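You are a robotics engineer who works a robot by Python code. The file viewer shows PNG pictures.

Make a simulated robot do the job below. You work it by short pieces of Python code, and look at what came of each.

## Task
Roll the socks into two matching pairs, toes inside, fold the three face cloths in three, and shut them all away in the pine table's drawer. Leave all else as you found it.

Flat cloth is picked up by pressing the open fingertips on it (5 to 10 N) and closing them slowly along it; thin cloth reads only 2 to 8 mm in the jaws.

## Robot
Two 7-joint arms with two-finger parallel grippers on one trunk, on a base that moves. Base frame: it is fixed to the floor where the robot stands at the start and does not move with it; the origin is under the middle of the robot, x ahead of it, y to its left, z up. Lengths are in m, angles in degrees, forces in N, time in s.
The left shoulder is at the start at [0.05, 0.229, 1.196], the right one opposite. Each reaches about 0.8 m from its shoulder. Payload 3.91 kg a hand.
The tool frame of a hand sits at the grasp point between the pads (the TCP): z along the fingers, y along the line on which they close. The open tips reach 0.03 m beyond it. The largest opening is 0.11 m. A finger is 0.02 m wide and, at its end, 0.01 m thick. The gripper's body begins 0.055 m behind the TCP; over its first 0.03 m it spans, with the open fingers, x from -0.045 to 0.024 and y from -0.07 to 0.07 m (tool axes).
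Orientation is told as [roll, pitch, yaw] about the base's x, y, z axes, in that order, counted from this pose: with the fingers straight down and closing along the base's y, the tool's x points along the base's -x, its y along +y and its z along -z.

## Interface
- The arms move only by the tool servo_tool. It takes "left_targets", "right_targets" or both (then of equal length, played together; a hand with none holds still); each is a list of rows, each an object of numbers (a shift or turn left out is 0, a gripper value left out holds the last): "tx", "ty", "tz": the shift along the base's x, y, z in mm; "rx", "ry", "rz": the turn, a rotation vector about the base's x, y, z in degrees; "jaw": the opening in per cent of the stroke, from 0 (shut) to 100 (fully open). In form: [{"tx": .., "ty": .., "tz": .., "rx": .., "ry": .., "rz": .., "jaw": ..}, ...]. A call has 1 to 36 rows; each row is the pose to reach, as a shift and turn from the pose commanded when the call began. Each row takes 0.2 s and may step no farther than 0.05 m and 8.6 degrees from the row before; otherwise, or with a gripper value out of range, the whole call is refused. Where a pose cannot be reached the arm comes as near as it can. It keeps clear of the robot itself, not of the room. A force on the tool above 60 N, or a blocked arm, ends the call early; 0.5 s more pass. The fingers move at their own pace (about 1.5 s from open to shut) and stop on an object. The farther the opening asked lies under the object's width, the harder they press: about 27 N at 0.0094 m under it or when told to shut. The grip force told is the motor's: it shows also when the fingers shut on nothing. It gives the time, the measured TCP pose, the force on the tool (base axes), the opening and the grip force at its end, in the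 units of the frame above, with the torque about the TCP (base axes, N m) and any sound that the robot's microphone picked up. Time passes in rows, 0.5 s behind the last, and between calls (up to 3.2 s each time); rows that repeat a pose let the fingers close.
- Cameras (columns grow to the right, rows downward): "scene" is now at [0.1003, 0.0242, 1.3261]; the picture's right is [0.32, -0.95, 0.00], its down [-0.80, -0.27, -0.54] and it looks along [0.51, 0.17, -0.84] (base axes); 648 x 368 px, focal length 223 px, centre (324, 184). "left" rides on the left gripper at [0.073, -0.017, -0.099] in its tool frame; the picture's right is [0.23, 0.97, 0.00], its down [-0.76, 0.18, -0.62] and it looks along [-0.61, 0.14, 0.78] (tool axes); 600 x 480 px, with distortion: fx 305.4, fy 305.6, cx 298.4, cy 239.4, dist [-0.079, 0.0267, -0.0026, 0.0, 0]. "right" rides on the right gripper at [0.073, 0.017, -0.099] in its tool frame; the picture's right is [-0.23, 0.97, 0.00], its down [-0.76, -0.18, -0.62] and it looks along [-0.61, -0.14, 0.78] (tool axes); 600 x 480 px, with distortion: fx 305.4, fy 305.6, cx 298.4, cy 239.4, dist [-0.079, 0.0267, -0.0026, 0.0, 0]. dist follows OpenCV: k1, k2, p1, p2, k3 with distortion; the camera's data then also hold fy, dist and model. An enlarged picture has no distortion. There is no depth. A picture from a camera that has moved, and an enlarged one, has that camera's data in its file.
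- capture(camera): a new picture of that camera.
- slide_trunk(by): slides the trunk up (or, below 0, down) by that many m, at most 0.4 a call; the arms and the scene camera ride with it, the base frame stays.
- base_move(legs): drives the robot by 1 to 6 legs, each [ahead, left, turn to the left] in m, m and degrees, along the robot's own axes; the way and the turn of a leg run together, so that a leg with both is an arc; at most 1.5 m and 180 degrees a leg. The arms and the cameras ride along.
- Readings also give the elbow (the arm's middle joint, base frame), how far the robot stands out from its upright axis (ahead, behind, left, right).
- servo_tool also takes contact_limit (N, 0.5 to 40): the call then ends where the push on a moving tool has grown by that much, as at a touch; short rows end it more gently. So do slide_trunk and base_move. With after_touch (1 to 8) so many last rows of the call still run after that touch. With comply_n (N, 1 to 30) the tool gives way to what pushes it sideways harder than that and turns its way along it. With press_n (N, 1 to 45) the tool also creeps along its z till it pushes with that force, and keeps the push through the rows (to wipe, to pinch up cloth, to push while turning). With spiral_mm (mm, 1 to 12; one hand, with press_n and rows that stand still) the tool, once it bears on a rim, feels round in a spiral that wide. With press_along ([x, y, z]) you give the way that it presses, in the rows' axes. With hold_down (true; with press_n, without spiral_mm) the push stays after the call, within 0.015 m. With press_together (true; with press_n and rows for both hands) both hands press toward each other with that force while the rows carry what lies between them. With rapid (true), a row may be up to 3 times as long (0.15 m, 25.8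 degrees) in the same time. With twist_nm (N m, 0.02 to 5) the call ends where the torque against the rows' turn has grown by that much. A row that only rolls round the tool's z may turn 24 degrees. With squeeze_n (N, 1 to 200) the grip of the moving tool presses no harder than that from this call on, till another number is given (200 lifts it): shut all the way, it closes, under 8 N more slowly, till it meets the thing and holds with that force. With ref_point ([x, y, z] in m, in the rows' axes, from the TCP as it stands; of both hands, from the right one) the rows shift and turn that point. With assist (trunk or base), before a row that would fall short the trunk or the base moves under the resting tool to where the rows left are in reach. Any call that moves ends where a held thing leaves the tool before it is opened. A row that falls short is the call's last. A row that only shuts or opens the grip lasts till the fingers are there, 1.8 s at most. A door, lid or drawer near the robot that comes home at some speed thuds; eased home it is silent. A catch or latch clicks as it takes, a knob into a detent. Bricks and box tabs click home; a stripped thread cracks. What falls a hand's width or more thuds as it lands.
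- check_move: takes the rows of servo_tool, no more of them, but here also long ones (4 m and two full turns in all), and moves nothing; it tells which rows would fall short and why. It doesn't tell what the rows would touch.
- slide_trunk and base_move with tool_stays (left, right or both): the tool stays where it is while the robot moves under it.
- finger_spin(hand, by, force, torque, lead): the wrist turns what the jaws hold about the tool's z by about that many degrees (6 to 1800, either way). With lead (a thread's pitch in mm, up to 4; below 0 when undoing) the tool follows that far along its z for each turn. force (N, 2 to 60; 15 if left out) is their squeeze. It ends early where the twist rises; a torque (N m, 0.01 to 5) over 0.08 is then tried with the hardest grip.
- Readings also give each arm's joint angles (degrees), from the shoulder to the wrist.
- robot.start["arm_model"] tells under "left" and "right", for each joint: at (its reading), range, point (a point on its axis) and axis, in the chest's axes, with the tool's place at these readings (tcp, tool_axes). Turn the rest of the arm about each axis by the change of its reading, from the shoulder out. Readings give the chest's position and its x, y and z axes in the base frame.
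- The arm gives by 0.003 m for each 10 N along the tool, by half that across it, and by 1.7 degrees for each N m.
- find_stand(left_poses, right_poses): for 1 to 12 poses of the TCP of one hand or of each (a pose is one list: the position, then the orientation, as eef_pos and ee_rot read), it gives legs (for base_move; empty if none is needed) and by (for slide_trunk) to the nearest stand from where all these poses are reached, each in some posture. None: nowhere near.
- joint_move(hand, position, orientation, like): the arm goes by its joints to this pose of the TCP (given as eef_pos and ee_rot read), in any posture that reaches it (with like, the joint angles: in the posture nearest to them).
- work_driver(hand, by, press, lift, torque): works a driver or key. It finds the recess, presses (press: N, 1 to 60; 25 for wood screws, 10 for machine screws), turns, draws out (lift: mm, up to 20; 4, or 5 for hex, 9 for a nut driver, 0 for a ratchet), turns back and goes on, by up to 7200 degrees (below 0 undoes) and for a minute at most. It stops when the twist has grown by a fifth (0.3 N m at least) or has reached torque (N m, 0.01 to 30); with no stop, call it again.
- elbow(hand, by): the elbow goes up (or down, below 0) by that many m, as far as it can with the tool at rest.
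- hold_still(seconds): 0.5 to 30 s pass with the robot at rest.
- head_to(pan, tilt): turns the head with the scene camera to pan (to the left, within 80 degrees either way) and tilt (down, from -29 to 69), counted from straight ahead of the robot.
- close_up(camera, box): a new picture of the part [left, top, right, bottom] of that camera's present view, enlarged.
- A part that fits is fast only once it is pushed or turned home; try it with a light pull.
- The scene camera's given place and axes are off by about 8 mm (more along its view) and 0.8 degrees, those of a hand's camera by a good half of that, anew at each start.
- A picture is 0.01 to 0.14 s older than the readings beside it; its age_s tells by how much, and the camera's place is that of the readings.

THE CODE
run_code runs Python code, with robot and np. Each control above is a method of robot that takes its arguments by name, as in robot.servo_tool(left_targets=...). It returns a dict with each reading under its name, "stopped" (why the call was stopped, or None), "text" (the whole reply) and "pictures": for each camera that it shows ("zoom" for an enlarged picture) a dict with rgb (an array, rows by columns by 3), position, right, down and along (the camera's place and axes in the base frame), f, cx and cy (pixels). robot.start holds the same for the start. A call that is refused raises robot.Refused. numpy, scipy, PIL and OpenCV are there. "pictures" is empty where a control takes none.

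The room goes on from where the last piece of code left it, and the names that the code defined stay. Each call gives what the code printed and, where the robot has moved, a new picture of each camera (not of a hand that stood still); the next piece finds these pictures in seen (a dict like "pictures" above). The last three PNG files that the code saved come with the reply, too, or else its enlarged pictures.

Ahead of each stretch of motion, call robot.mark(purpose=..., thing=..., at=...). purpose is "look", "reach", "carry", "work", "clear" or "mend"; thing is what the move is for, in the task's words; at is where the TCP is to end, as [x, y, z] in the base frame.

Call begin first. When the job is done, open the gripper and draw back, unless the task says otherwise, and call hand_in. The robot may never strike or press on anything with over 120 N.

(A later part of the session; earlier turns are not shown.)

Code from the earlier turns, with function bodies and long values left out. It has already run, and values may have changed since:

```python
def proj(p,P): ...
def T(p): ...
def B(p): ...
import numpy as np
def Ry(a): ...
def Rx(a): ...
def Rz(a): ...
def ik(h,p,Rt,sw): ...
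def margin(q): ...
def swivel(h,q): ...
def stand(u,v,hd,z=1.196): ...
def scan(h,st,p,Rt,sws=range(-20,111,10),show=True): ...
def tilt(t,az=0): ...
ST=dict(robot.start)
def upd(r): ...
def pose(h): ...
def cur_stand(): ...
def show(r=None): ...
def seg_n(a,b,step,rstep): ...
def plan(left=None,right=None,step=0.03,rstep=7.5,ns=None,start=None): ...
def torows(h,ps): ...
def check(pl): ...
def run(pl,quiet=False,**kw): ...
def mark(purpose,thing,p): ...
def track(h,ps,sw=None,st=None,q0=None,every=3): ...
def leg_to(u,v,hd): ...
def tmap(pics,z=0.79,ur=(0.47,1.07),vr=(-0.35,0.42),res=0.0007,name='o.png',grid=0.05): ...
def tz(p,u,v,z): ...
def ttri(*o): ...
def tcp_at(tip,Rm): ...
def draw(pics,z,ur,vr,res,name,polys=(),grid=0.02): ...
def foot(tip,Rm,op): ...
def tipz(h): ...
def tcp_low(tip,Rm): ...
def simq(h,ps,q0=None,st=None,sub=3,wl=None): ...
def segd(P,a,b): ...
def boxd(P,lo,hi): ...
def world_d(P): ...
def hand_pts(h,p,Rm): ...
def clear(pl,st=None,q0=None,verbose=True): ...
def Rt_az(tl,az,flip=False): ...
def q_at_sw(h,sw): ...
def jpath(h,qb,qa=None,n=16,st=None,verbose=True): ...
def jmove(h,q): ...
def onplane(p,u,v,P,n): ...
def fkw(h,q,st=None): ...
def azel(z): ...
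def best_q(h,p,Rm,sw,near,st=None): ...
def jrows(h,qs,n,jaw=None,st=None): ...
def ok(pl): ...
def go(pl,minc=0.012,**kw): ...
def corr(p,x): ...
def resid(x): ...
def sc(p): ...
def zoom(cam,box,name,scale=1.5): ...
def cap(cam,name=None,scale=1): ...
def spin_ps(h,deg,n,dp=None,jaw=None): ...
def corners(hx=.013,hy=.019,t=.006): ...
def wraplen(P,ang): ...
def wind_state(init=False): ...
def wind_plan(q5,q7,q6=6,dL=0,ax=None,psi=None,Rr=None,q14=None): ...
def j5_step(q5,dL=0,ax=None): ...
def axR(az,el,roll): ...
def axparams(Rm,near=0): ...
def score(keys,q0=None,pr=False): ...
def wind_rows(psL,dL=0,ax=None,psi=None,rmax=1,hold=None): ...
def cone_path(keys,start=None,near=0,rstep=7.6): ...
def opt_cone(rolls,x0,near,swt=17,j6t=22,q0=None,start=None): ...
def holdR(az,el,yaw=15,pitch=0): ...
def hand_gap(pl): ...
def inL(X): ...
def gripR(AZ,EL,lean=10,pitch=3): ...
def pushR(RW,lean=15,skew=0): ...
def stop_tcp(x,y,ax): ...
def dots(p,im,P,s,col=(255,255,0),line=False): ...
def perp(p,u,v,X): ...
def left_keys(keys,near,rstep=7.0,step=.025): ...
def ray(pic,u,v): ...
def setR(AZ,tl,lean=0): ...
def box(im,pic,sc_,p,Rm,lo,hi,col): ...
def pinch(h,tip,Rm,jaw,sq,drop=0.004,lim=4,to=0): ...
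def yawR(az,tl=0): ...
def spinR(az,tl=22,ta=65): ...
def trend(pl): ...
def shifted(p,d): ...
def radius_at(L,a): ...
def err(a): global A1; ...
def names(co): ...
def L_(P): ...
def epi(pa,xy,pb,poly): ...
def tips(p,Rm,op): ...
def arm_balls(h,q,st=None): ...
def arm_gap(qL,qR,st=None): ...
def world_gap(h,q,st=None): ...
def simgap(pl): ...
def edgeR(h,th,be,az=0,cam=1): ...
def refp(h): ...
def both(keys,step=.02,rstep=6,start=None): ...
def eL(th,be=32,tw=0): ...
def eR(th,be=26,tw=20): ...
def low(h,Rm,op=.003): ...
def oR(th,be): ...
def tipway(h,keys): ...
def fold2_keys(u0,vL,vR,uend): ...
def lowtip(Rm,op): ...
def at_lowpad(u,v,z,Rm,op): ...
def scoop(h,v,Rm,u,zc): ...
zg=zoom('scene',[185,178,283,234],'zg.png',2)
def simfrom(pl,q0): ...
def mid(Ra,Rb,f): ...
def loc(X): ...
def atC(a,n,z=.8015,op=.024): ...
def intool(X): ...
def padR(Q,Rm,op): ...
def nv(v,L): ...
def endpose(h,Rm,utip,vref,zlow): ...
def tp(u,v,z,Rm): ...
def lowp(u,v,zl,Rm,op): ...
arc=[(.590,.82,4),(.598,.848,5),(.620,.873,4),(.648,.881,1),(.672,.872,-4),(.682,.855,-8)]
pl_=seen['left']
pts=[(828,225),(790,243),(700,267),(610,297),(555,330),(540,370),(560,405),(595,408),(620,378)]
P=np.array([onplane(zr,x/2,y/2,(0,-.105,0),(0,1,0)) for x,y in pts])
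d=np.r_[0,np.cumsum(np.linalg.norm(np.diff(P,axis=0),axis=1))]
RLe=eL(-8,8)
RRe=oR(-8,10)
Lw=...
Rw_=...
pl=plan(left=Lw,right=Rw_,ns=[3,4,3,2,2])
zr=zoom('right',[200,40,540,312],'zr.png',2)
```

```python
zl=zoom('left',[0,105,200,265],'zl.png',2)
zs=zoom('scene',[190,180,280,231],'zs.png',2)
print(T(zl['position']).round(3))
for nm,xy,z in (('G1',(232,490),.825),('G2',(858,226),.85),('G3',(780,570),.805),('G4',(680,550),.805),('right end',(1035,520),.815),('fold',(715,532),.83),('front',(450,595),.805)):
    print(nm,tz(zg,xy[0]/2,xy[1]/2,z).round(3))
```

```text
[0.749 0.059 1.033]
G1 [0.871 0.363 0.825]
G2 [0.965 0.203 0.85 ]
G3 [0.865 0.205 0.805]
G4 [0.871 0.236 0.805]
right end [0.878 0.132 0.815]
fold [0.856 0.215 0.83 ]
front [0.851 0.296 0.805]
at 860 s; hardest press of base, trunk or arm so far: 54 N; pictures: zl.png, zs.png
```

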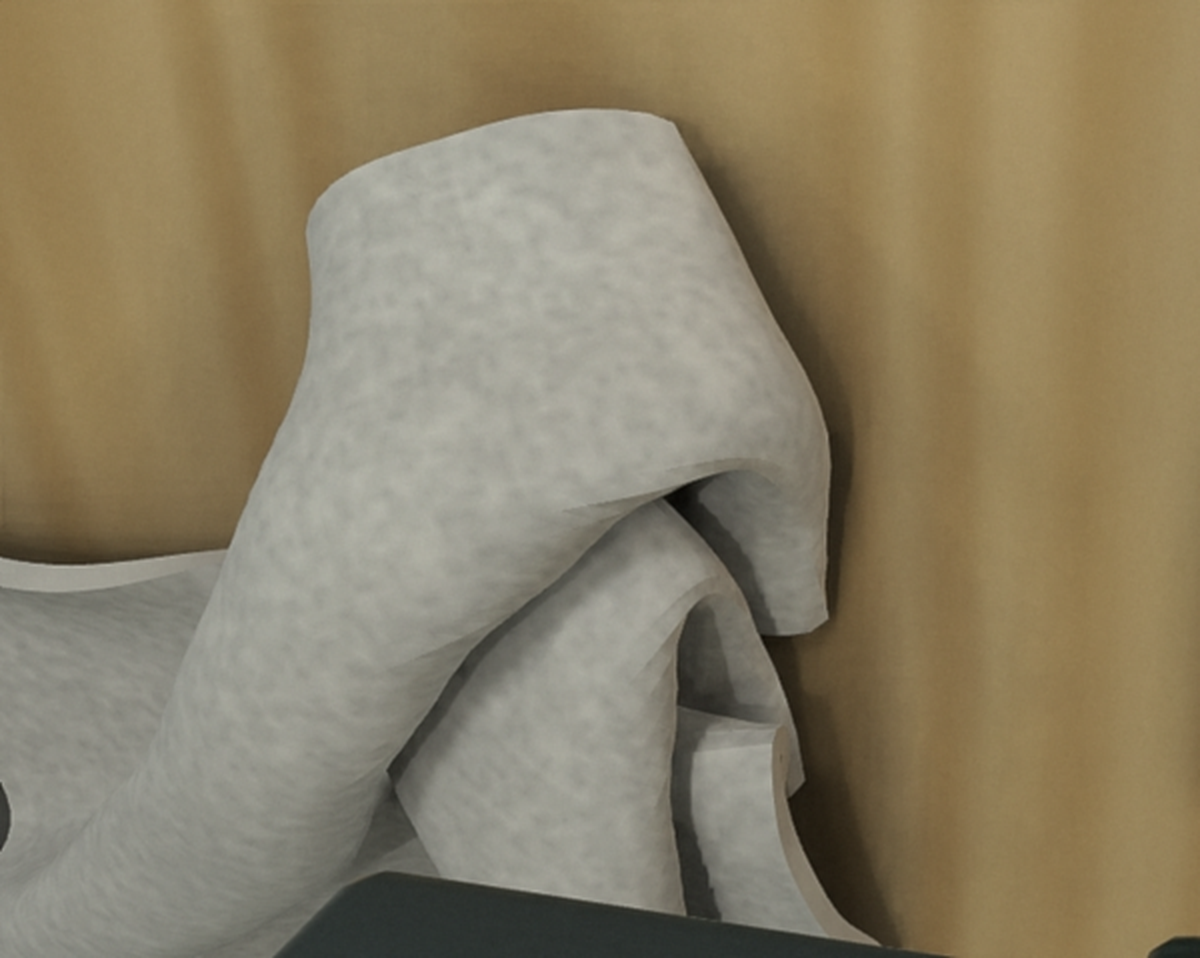

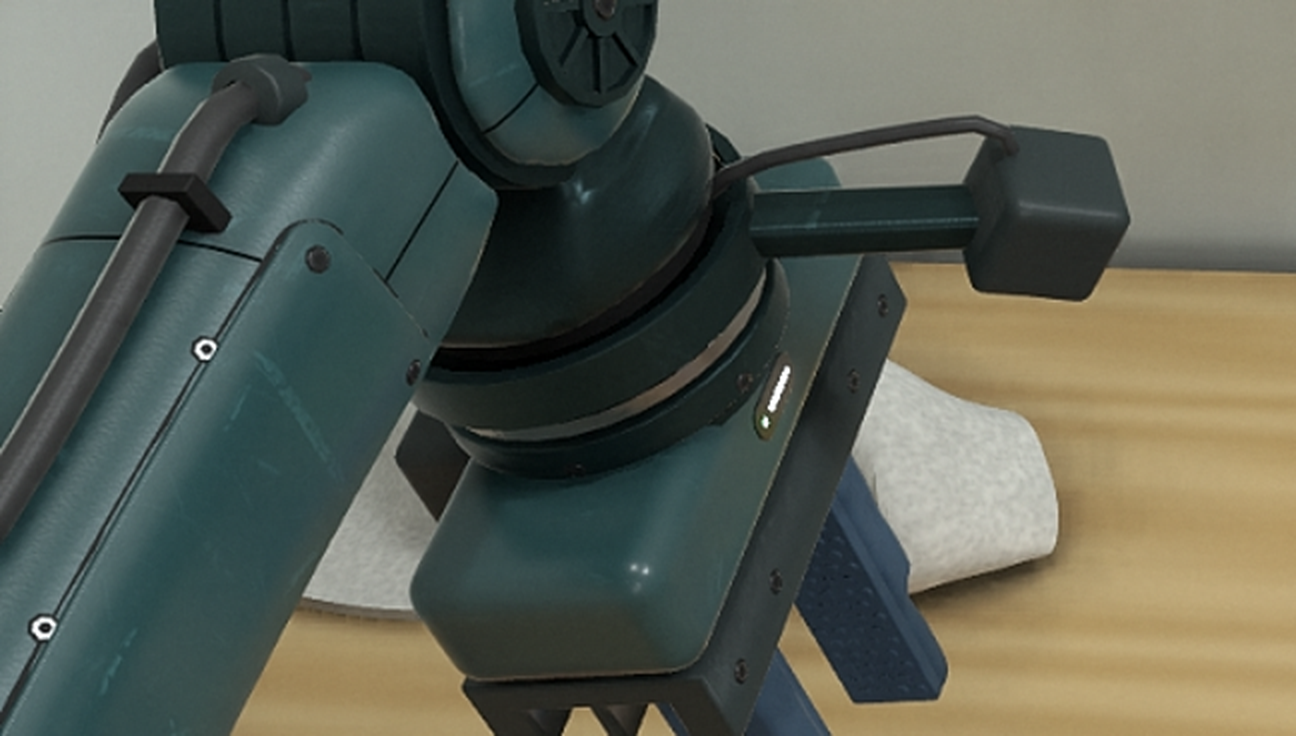

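```python
c,Rc=cur_stand()
for dz in (0,-.05,-.09,-.13):
    for az,el,ro in ((22,-42,450),(30,-42,450)):
        Rg=axR(az,el,ro); P=tcp_at((.885,.33,.82),Rg)
        print(dz,az,el); res=scan('left',(c+[0,0,dz],Rc),P,Rg,sws=(0,20))
for xy,z in [((232,490),.82),((232,490),.83),((270,545),.812),((330,575),.808),((450,595),.804),((545,585),.805),((600,550),.82),((680,530),.828)]:
    print(xy,tz(zg,xy[0]/2,xy[1]/2,z).round(3))
```

```text
0 22 -42
  none
0 30 -42
  none
-0.05 22 -42
  none
-0.05 30 -42
  none
-0.09 22 -42
   0 [ 54   6   4  30  -6 -36  98] m28 E [0.45 0.18 1.02]
   20 [ 54  11 -15  30   6 -36 107] m28 E [0.45 0.2  1.02]
-0.09 30 -42
   0 [ 56   4   3  26 -19 -36 116] m24 E [0.46 0.17 1.03]
   0 [ 56   4   3  26 161  36 -64] m3 E [0.46 0.17 1.03]
   20 [ 56   8 -17  26  -6 -37 123] m24 E [0.46 0.19 1.03]
-0.13 22 -42
   0 [ 52   6   4  40  -5 -45  97] m29 E [0.45 0.18 0.97]
   20 [ 53  12 -15  40   7 -45 107] m35 E [0.44 0.21 0.98]
-0.13 30 -42
   0 [ 54   4   3  38 -16 -46 111] m27 E [0.45 0.17 0.98]
   20 [ 54  10 -16  38  -3 -47 120] m33 E [0.45 0.2  0.98]
(232, 490) [0.875 0.367 0.82 ]
(232, 490) [0.866 0.359 0.83 ]
(270, 545) [0.862 0.352 0.812]
(330, 575) [0.855 0.332 0.808]
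(450, 595) [0.852 0.297 0.804]
(545, 585) [0.856 0.271 0.805]
(600, 550) [0.857 0.251 0.82 ]
(680, 530) [0.858 0.226 0.828]
at 860 s; hardest press of base, trunk or arm so far: 54 N; pictures: none, as the robot has not moved
```

```python
pL,RL=pose('left'); pR,RR=pose('right')
Rg=axR(22,-43,450); Rw=axR(35,-18,185)
preL=tcp_at((.815,.305,.845+.12),Rg)
pl=plan(left=[((.745,.18,.96),mid(RL,Rg,.5),34),(preL,Rg,36)],right=[((.73,-.12,1.02),mid(RR,Rw,.5),35),((.70,-.14,1.12),Rw,40)])
simgap(pl); hand_gap(pl)
w,o=clear(pl,verbose=False)
c,Rc=cur_stand(); st2=(c+[0,0,-.12],Rc)
for h in o: print(h,world_gap(h,o[h][-1][0],st2), round(swivel(h,o[h][-1][0])))
p2=plan(left=[(tcp_at((.885,.33,.82),Rg),Rg,36)],start={'left':(preL-[0,0,.12],Rg)})
_=clear(p2,st=st2,q0={'left':o['left'][-1][0]})
```

```text
left clear (0.024, 'body', 'wall', 19) margin 20 err 0.000 end q [ 36  18 -14  74   7 -62 111] E [0.37 0.22 1.05]
  right clear (0.176, 'body', 'table', 0) margin 17 err 0.001 end q [  91   49 -112  127   -3  -52  -86] E [ 0.53 -0.53  1.27]
  arm gap 0.062 at 0
hand gap 0.077 0
left 0.02446428823885801 23
right 0.15738410105320513 101
  left clear (-0.001, 'body', 'wall', 2) margin 35 err 0.001 end q [ 53  12 -15  38   7 -44 107] E [0.44 0.21 0.99]
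at 860 s; hardest press of base, trunk or arm so far: 54 N; pictures: none, as the robot has not moved
```

```python
for az,el,ro in ((22,-43,435),(30,-43,435),(30,-43,425),(35,-43,432)):
    Rg=axR(az,el,ro); P=tcp_at((.885,.328,.82),Rg); b,cam=hand_pts('left',P,Rg)
    print(az,ro,'max v %.3f min z %.3f'%(b[:,1].max(),b[:,2].min()),'y',Rg[:,1].round(2),'x',Rg[:,0].round(2)); scan('left',st2,P,Rg,sws=(15,))
```

```text
22 435 max v 0.348 min z 0.824 y [-0.71 -0.01 -0.71] x [ 0.2  -0.96 -0.19]
   15 [ 53  10 -10  38   4 -44  89] m33 E [0.44 0.2  0.99]
30 435 max v 0.346 min z 0.824 y [-0.7  -0.11 -0.71] x [ 0.33 -0.92 -0.19]
   15 [ 55   8 -12  35  -6 -45 103] m31 E [0.45 0.19 1.  ]
30 425 max v 0.343 min z 0.824 y [-0.75  0.06 -0.66] x [ 0.2  -0.93 -0.31]
   15 [ 55   8 -12  35  -6 -45  93] m31 E [0.45 0.19 1.  ]
35 432 max v 0.341 min z 0.824 y [-0.71 -0.12 -0.7 ] x [ 0.37 -0.9  -0.23]
   15 [ 57   7 -13  31 -12 -46 109] m29 E [0.46 0.18 1.  ]
at 860 s; hardest press of base, trunk or arm so far: 54 N; pictures: none, as the robot has not moved
```

```python
Rg=axR(27,-43,433); Rw=axR(35,-18,185)
preL=tcp_at((.815,.305,.84+.12),Rg)
pl=plan(left=[((.745,.18,.96),mid(RL,Rg,.5),34),(preL,Rg,36)],right=[((.73,-.12,1.02),mid(RR,Rw,.5),35),((.70,-.14,1.12),Rw,40)])
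simgap(pl)
mark('reach','grey face cloth',tcp_at((.885,.328,.82),Rg))
r=go(pl,minc=.025,quiet=True)
if r and not r['stopped']:
    r=upd(robot.slide_trunk(by=-.12)); show(r)
    print(world_gap('left',np.array(ST['left_joint angles'])),tipz('left'))
```

```text
left clear (0.037, 'upper', 'lever', 19) margin 20 err 0.000 end q [ 38  20 -20  72   4 -63 105] E [0.38 0.23 1.06]
  right clear (0.176, 'body', 'table', 0) margin 17 err 0.001 end q [  91   49 -112  127   -3  -52  -86] E [ 0.53 -0.53  1.27]
  arm gap 0.061 at 0
  left clear (0.037, 'upper', 'lever', 19) margin 20 err 0.000 end q [ 38  20 -20  72   4 -63 105] E [0.38 0.23 1.06]
  right clear (0.176, 'body', 'table', 0) margin 17 err 0.001 end q [  91   49 -112  127   -3  -52  -86] E [ 0.53 -0.53  1.27]
20 rows; every row is in reach
left p [0.796  0.2948 0.8619] z [ 0.65  0.33 -0.68] x [ 0.25 -0.94 -0.21] open 0.0394 grip 0.1 F [-0.6 -1.3  0.5] q [ 38  20 -20  72   5 -63 105] E [0.376 0.234 0.938] sw 29
right p [ 0.7003 -0.1401  1.001 ] z [ 0.78  0.55 -0.31] x [0.2  0.25 0.95] open 0.0426 grip 0.1 F [-1.8  1.8 -1.4] q [  91   49 -113  127   -4  -52  -86] E [ 0.533 -0.528  1.155] sw 102
t 866.6 chest [ 0.1906 -0.1304  1.1576] hd [0.2177, -0.0772, 25.6] out [0.71, 0.3, 0.39, 0.52]
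  > hardest press of base, trunk or arm so far: 54 N
  > stops so far: 1
0.03152204437346203 0.8185265126326625
at 867 s; hardest press of base, trunk or arm so far: 54 N; pictures: scene, right, left
```

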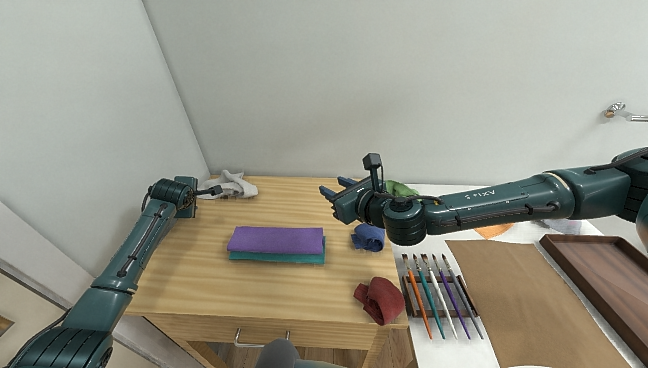

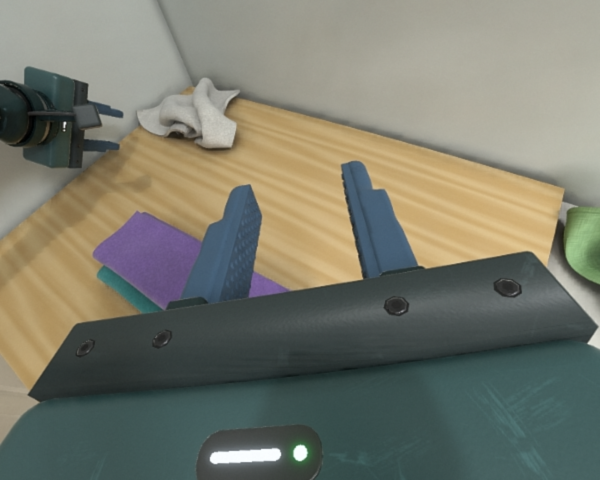

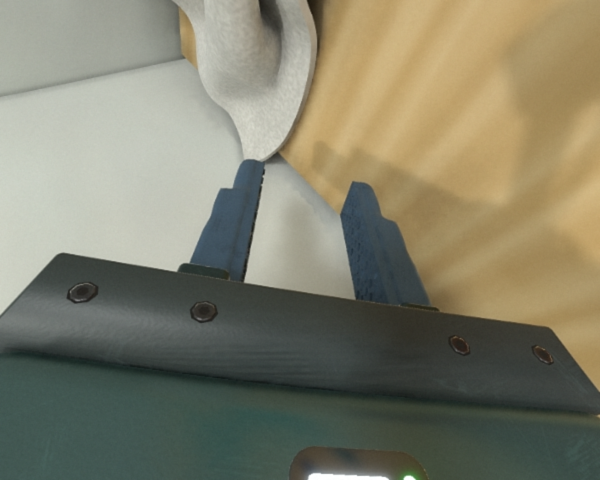

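```python
zl=zoom('left',[160,0,410,200],'zl.png',2)
zr=zoom('right',[85,70,205,166],'zr.png',2)
```

```text
at 867 s; hardest press of base, trunk or arm so far: 54 N; pictures: zl.png, zr.png
```

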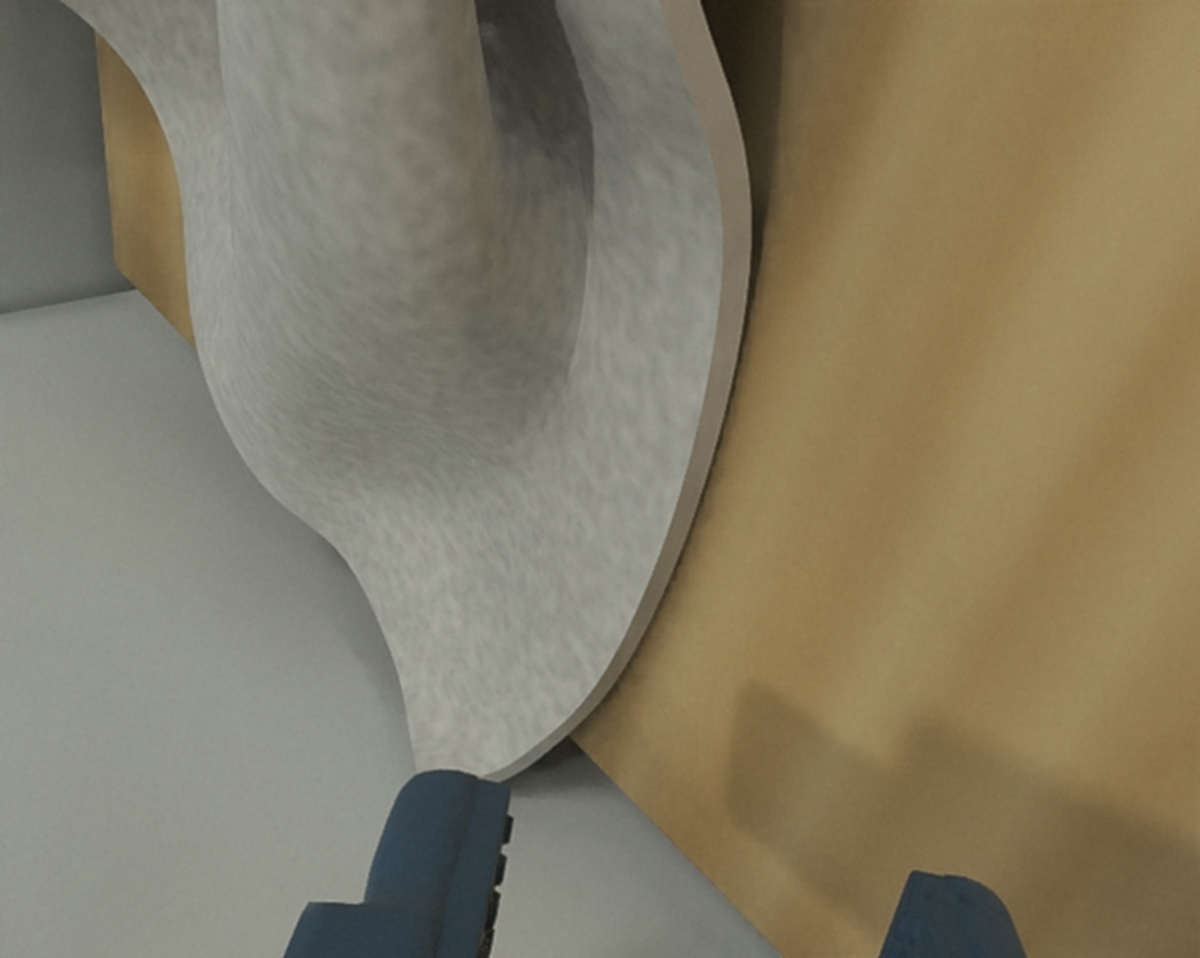

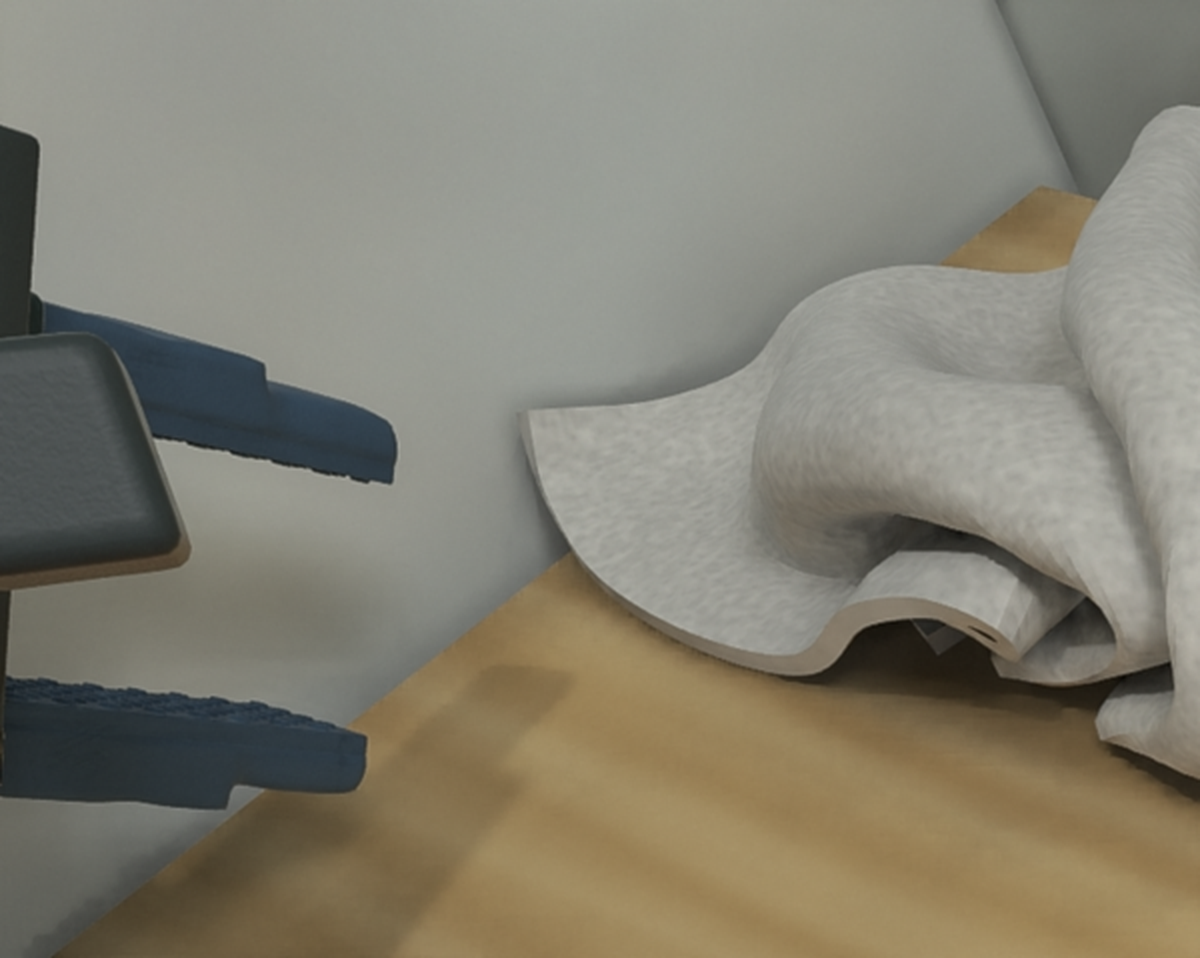

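```python
eg=np.array([(228,497),(245,527),(285,558),(340,580),(400,592),(470,597),(540,590),(575,572),(610,550),(660,537),(720,538),(733,528)])/2
print('G1',ttri((zg,229/2,492/2),(zr,519/2,412/2)))
for xy in [(505,780),(570,735),(620,680),(680,560),(720,440),(745,320),(752,200),(735,100),(705,10)]:
    print('L',xy,epi(zl,np.array(xy)/2,zg,eg), tz(zl,xy[0]/2,xy[1]/2,.801).round(3))
for xy in [(535,480),(570,550),(620,603),(700,650),(800,677),(835,660),(860,630),(910,620),(1010,660)]:
    print('R',xy,epi(zr,np.array(xy)/2,zg,eg))
print('table edge',tz(zl,570/2,738/2,.801).round(3),tz(zl,780/2,955/2,.801).round(3),tz(zr,570/2,553/2,.801).round(3))
```

```text
G1 (array([0.8876, 0.3765, 0.8104]), np.float64(0.0033))
L (505, 780) (array([0.9019, 0.3911, 0.7782]), np.float64(0.0)) [0.88  0.36  0.801]
L (570, 735) (array([0.8988, 0.3816, 0.7664]), np.float64(0.0)) [0.869 0.341 0.801]
L (620, 680) (array([0.8928, 0.3639, 0.7636]), np.float64(0.0)) [0.863 0.324 0.801]
L (680, 560) (array([0.8925, 0.3397, 0.7571]), np.float64(0.0)) [0.859 0.302 0.801]
L (720, 440) (array([0.8847, 0.3101, 0.7664]), np.float64(0.0)) [0.858 0.285 0.801]
L (745, 320) (array([0.8545, 0.2673, 0.8074]), np.float64(0.0)) [0.859 0.271 0.801]
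L (752, 200) (array([0.811 , 0.226 , 0.8651]), np.float64(0.0001)) [0.863 0.261 0.801]
L (735, 100) (array([0.8054, 0.2179, 0.8748]), np.float64(0.0)) [0.869 0.254 0.801]
L (705, 10) (array([0.5632, 0.0938, 1.1444]), np.float64(0.0)) [0.875 0.249 0.801]
R (535, 480) (array([0.8851, 0.377 , 0.8007]), np.float64(0.0))
R (570, 550) (array([0.8787, 0.3664, 0.7919]), np.float64(0.0001))
R (620, 603) (array([0.8756, 0.3527, 0.7854]), np.float64(0.0))
R (700, 650) (array([0.8798, 0.3419, 0.7744]), np.float64(0.0))
R (800, 677) (array([0.9007, 0.3534, 0.7489]), np.float64(0.0))
R (835, 660) (array([0.8625, 0.2553, 0.8108]), np.float64(0.0))
R (860, 630) (array([0.9558, 0.4285, 0.6995]), np.float64(0.0001))
R (910, 620) (array([0.9826, 0.4548, 0.6756]), np.float64(0.0))
R (1010, 660) (array([1.017 , 0.4803, 0.6303]), np.float64(0.0001))
table edge [0.869 0.341 0.801] [0.821 0.341 0.801] [0.871 0.349 0.801]
at 867 s; hardest press of base, trunk or arm so far: 54 N; pictures: none, as the robot has not moved
```

```python
print([onplane(zr,x/2,y/2,(.862,0,0),(1,0,0)).round(3) for x,y in [(800,677),(835,660),(860,630),(910,620),(960,633),(1010,660)]])
print([onplane(zg,x/2,y/2,(.856,0,0),(1,0,0)).round(3) for x,y in [(540,590),(575,572),(610,550),(660,537),(720,538)]])
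Re=axR(18,-34,452); opL=.058
pe=at_lowpad(.842,.240,.8115,Re,opL)
print(pe,pe+lowtip(Re,opL),hand_pts('left',pe,Re)[0][:,2].min())
pl=plan(left=[(pe,Re,53)],step=.015)
w,o=clear(pl)
```

```text
[array([0.862, 0.27 , 0.803]), array([0.862, 0.254, 0.812]), array([0.862, 0.24 , 0.822]), array([0.862, 0.222, 0.829]), array([0.862, 0.209, 0.831]), array([0.862, 0.199, 0.829])]
[array([0.856, 0.273, 0.803]), array([0.856, 0.26 , 0.811]), array([0.856, 0.247, 0.821]), array([0.856, 0.231, 0.827]), array([0.856, 0.214, 0.828])]
[0.8334 0.2383 0.8523] [0.8335 0.2474 0.8029] 0.8237595777077868
  left clear (0.023, 'body', 'table', 4) margin 34 err 0.000 end q [ 37  11 -18  67  -2 -48 118] E [0.38 0.19 0.92]
at 867 s; hardest press of base, trunk or arm so far: 54 N; pictures: none, as the robot has not moved
```

```python
pe=at_lowpad(.842,.234,.812,Re,opL)
r=go(plan(left=[(pe,Re,53)],step=.015))
zl=zoom('left',[200,60,500,300],'zl.png',2)
zr=zoom('right',[110,80,230,176],'zr.png',2)
```

```text
left clear (0.023, 'body', 'table', 4) margin 34 err 0.001 end q [ 36  11 -18  68  -3 -49 119] E [0.39 0.19 0.92]
5 rows; every row is in reach
left p [0.8336 0.2322 0.852 ] z [ 0.79  0.26 -0.56] x [ 0.33 -0.94  0.03] open 0.0583 grip 0.0 F [-0.4 -1.7  0.2] q [ 36  10 -17  68  -4 -48 119] E [0.386 0.186 0.922] sw 19
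right p [ 0.7003 -0.1399  1.    ] z [ 0.78  0.55 -0.31] x [0.2  0.25 0.95] open 0.0426 grip 0.0 F [-1.7  1.9 -1.4] q [  91   49 -113  127   -4  -52  -86] E [ 0.533 -0.528  1.155] sw 102
t 867.9 chest [ 0.1908 -0.1305  1.1576] hd [0.2177, -0.0772, 25.6] out [0.74, 0.3, 0.34, 0.52]
  > left joints allow a turn about the tool's z of: [360.0, -90.0]
  > hardest press of base, trunk or arm so far: 54 N
  > stops so far: 1
at 868 s; hardest press of base, trunk or arm so far: 54 N; pictures: scene, left, zl.png, zr.png
```

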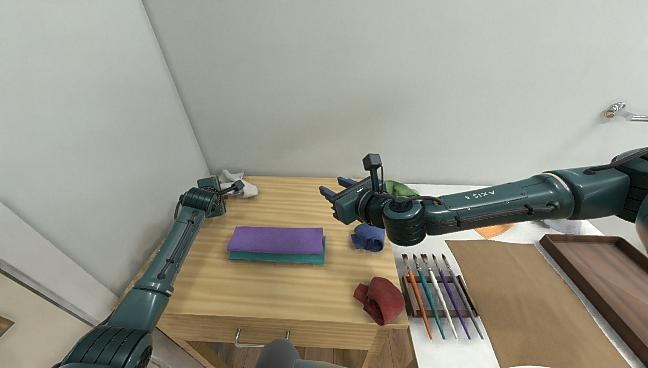

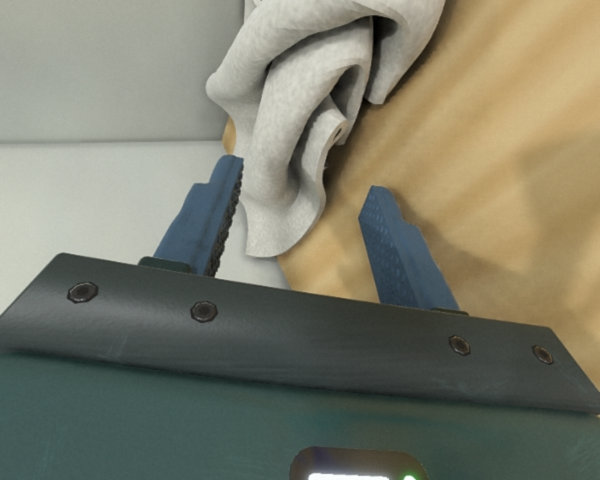

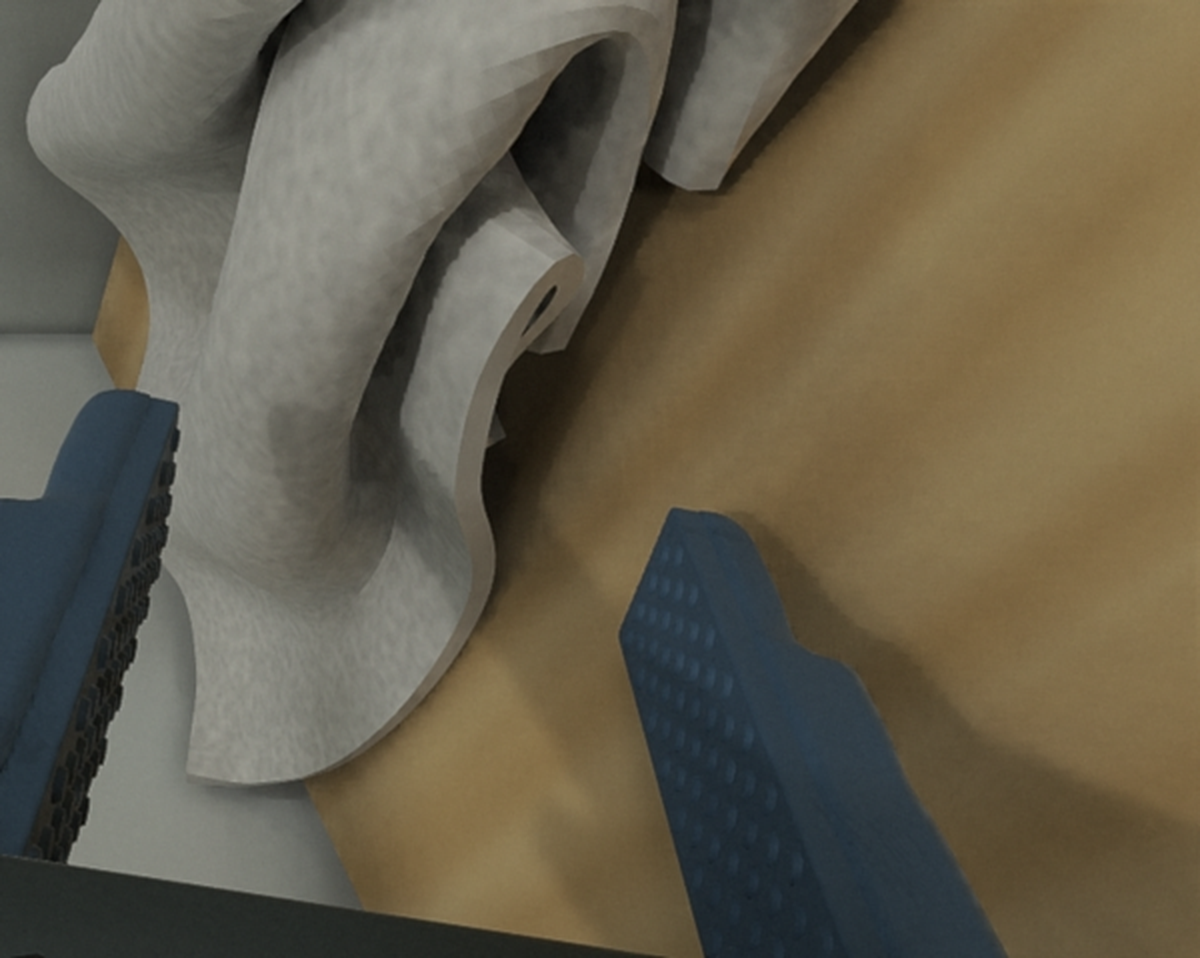

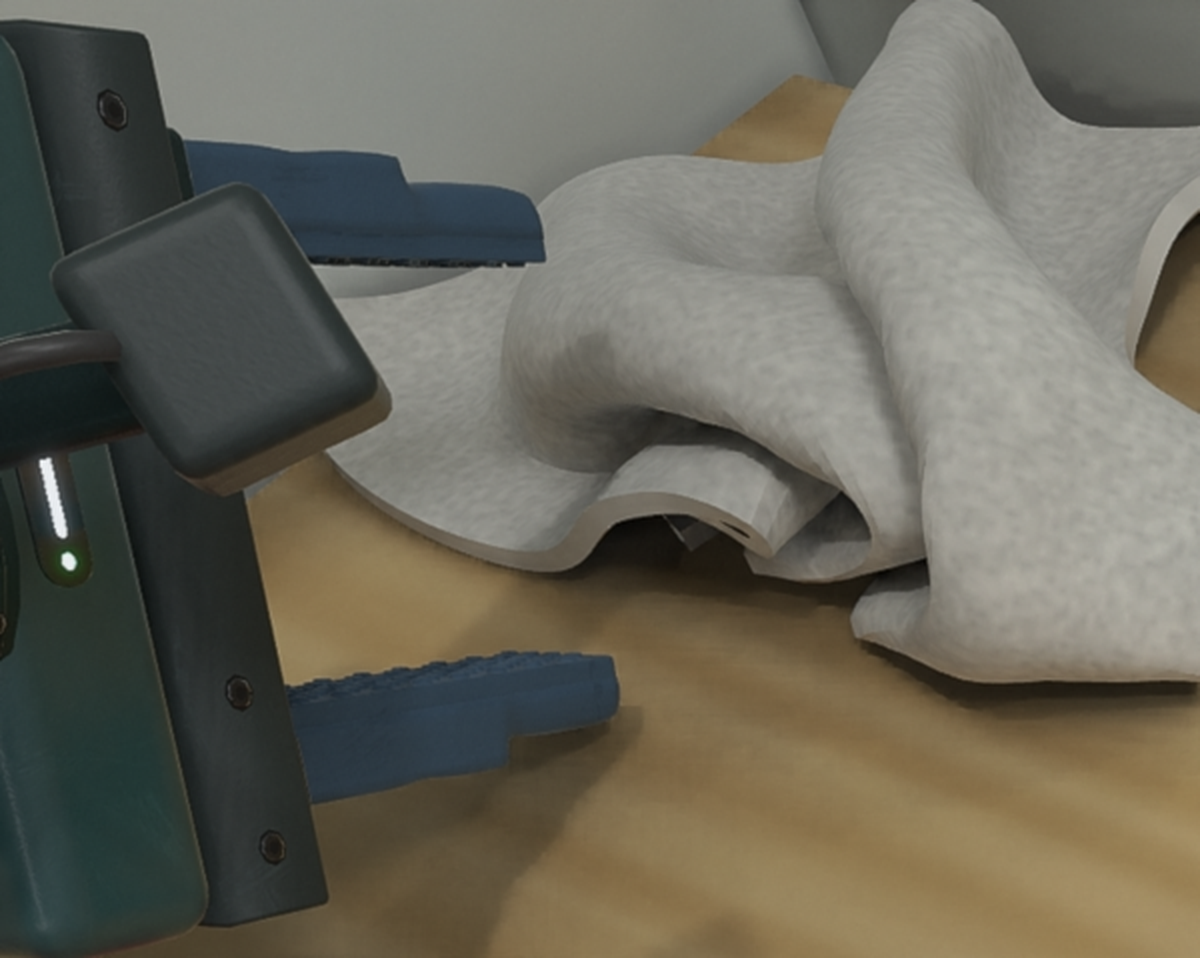

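```python
print('cam',T(zl['position']).round(3))
print('on table',[tz(zl,x/2,y/2,.801).round(3) for x,y in [(494,575),(470,645),(420,705),(350,762)]],'table edge',tz(zl,305/2,782/2,.801).round(3))
for uu in (.857,.862):
    print(uu,[onplane(zl,x/2,y/2,(uu,0,0),(1,0,0)).round(3)[1:] for x,y in [(490,530),(482,480),(492,415),(515,362),(565,305),(582,268)]])
print('hairpin',ttri((zl,580/2,265/2),(zg,733/2,528/2)),'corner G4',ttri((zl,505/2,437/2),(zg,622/2,553/2)),'layer',ttri((zl,563/2,350/2),(zg,685/2,555/2)),'G1',ttri((zl,187/2,773/2),(zg,229/2,490/2)))
pL,RL=pose('left'); 
for s in (.01,-.01): print(proj(zl,B(pL+RL@np.array([s,ST['left_opening']/2,.03])))*2)
```

```text
cam [0.788 0.14  0.924]
on table [array([0.863, 0.26 , 0.801]), array([0.858, 0.273, 0.801]), array([0.858, 0.292, 0.801]), array([0.862, 0.319, 0.801])] table edge [0.868 0.337 0.801]
0.857 [array([0.239, 0.819]), array([0.228, 0.827]), array([0.217, 0.833]), array([0.209, 0.835]), array([0.201, 0.833]), array([0.196, 0.834])]
0.862 [array([0.246, 0.811]), array([0.235, 0.82 ]), array([0.222, 0.826]), array([0.214, 0.828]), array([0.205, 0.826]), array([0.2  , 0.827])]
hairpin (array([0.9133, 0.2421, 0.7651]), np.float64(0.0031)) corner G4 (array([0.9051, 0.2764, 0.763 ]), np.float64(0.0011)) layer (array([0.9124, 0.2608, 0.7542]), np.float64(0.0017)) G1 (array([0.895 , 0.3834, 0.8008]), np.float64(0.0017))
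[[632.3806 521.6331]]
[[580.387  648.4798]]
at 868 s; hardest press of base, trunk or arm so far: 54 N; pictures: none, as the robot has not moved
```

```python
Re2=axR(22,-34,447); Re3=axR(27,-34,440)
W=[(at_lowpad(.860,.231,.8115,Re,opL),Re,53),(at_lowpad(.877,.231,.812,Re,opL),Re,53),(at_lowpad(.886,.234,.818,Re,opL),Re,53),(at_lowpad(.885,.26,.822,Re2,opL),Re2,53)]
pl=plan(left=W,step=.006)
pf=at_lowpad(.887,.322,.822,Re3,opL); print(hand_pts('left',pf,Re3)[0][:,1].max(), (pf+Re3@np.array([-.01,-.04,.03])))
r=go(pl)
zl=zoom('left',[200,60,500,300],'zl.png',2)
zr=zoom('right',[110,70,250,182],'zr.png',2)
```

```text
0.34091172273500114 [0.9227 0.3378 0.8798]
  left clear (0.022, 'body', 'table', 0) margin 30 err 0.000 end q [ 48   8 -18  49  -6 -43 118] E [0.43 0.18 0.96]
13 rows; every row is in reach
left p [0.8769 0.2564 0.8631] z [ 0.77  0.31 -0.56] x [ 0.34 -0.94 -0.05] open 0.0583 grip 0.1 F [-0.3 -1.7  0.6] q [ 48   9 -19  50  -6 -43 118] E [0.43  0.184 0.965] sw 21
right p [ 0.7003 -0.1399  0.9999] z [ 0.78  0.55 -0.31] x [0.2  0.25 0.95] open 0.0426 grip 0.1 F [-1.7  1.8 -1.4] q [  91   49 -113  127   -4  -52  -86] E [ 0.533 -0.528  1.155] sw 101
t 871.0 chest [ 0.1907 -0.1305  1.1578] hd [0.2177, -0.0772, 25.6] out [0.79, 0.3, 0.33, 0.52]
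  > left joints allow a turn about the tool's z of: [360.0, -110.0]
  > hardest press of base, trunk or arm so far: 54 N
  > stops so far: 1
at 871 s; hardest press of base, trunk or arm so far: 54 N; pictures: scene, left, zl.png, zr.png
```

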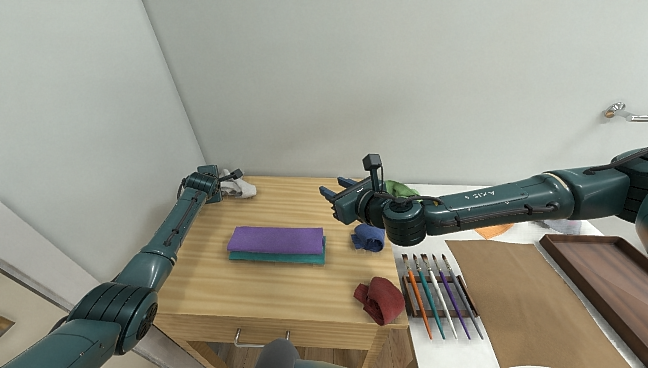

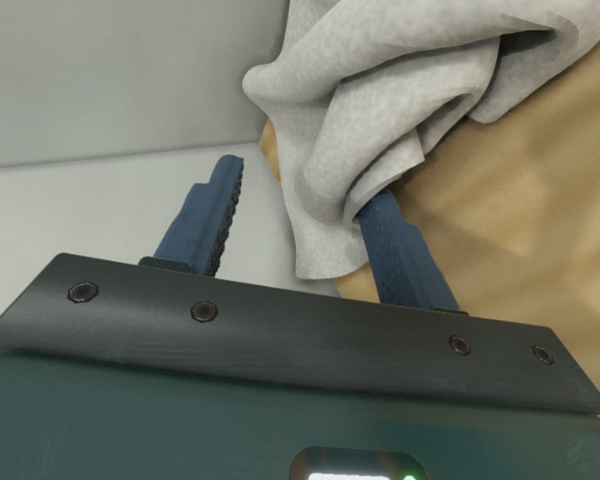

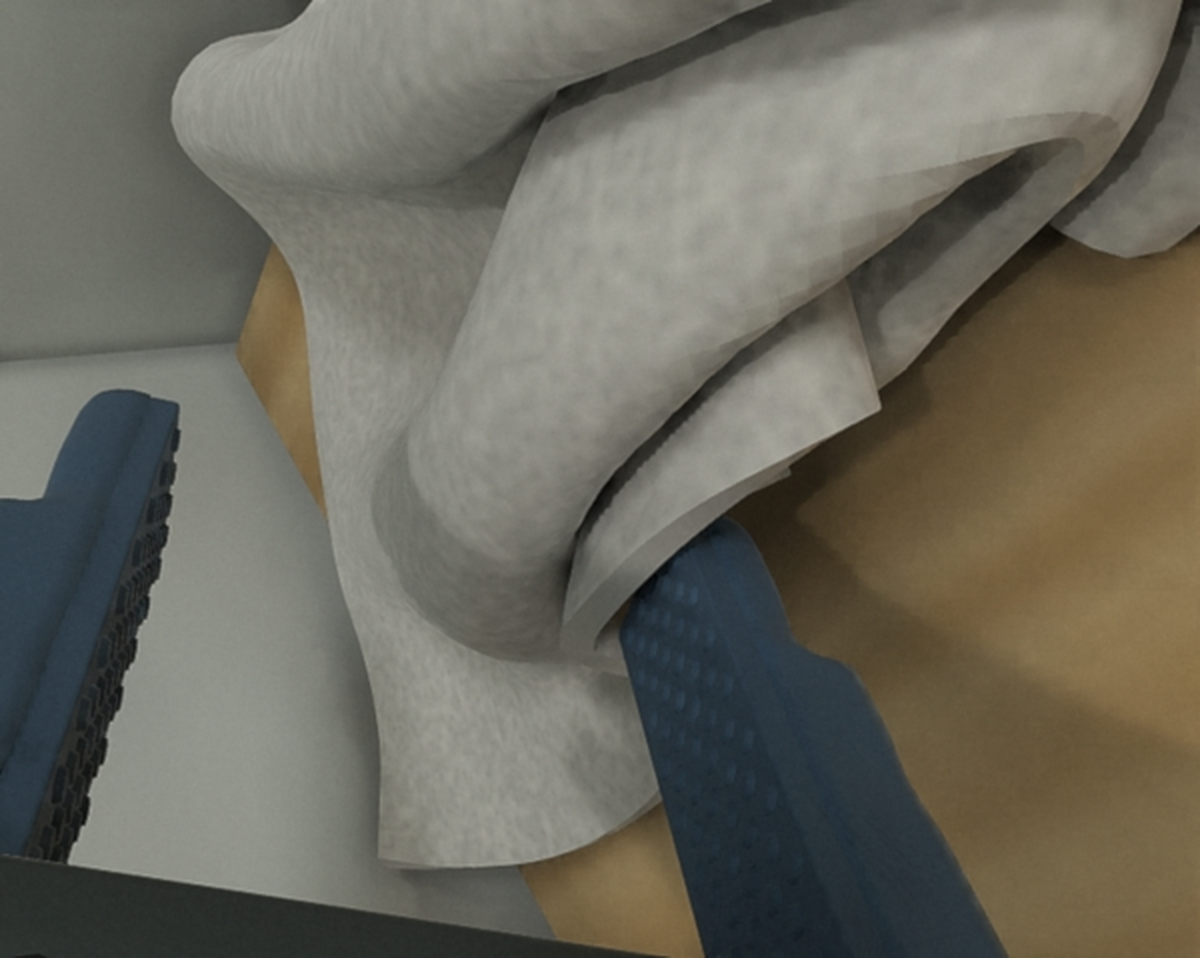

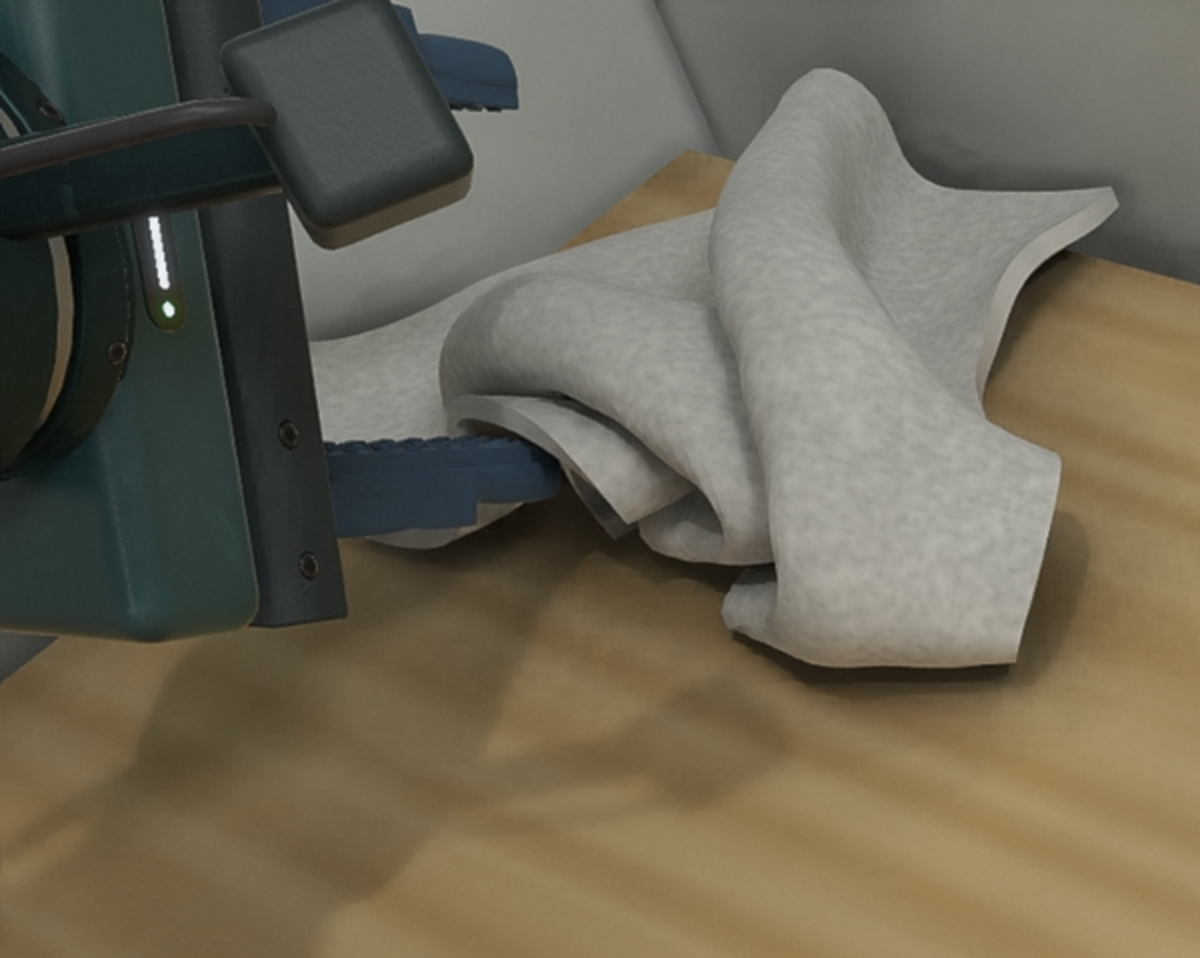

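```python
Rg=axR(27,-45,435); op3=.033
W=[(at_lowpad(.855,.253,.816,Re2,opL),Re2,53),(at_lowpad(.85,.27,.84,Re2,.05),Re2,45),(at_lowpad(.872,.305,.84,Rg,op3),Rg,30)]
pl=plan(left=W,step=.015)
mark('mend','grey face cloth',W[-1][0])
r=go(pl)
zl=zoom('left',[160,20,460,260],'zl.png',2)
```

```text
left clear (0.028, 'body', 'table', 2) margin 32 err 0.001 end q [ 55  12 -21  44   4 -54 103] E [0.45 0.2  1.  ]
8 rows; every row is in reach
left p [0.8657 0.2959 0.8717] z [ 0.63  0.32 -0.71] x [ 0.28 -0.94 -0.18] open 0.0343 grip 0.1 F [-0.2 -1.5  0.6] q [ 55  11 -20  44   3 -54 103] E [0.447 0.201 0.997] sw 23
right p [ 0.7003 -0.1399  0.9998] z [ 0.78  0.55 -0.31] x [0.2  0.25 0.95] open 0.0426 grip 0.0 F [-1.9  1.9 -1.5] q [  91   49 -113  127   -4  -52  -86] E [ 0.533 -0.528  1.155] sw 101
t 872.9 chest [ 0.1908 -0.1305  1.1578] hd [0.2177, -0.0772, 25.6] out [0.78, 0.3, 0.34, 0.52]
  > left joints allow a turn about the tool's z of: [310.0, -100.0]
  > hardest press of base, trunk or arm so far: 54 N
  > stops so far: 1
at 873 s; hardest press of base, trunk or arm so far: 54 N; pictures: scene, left, zl.png
```

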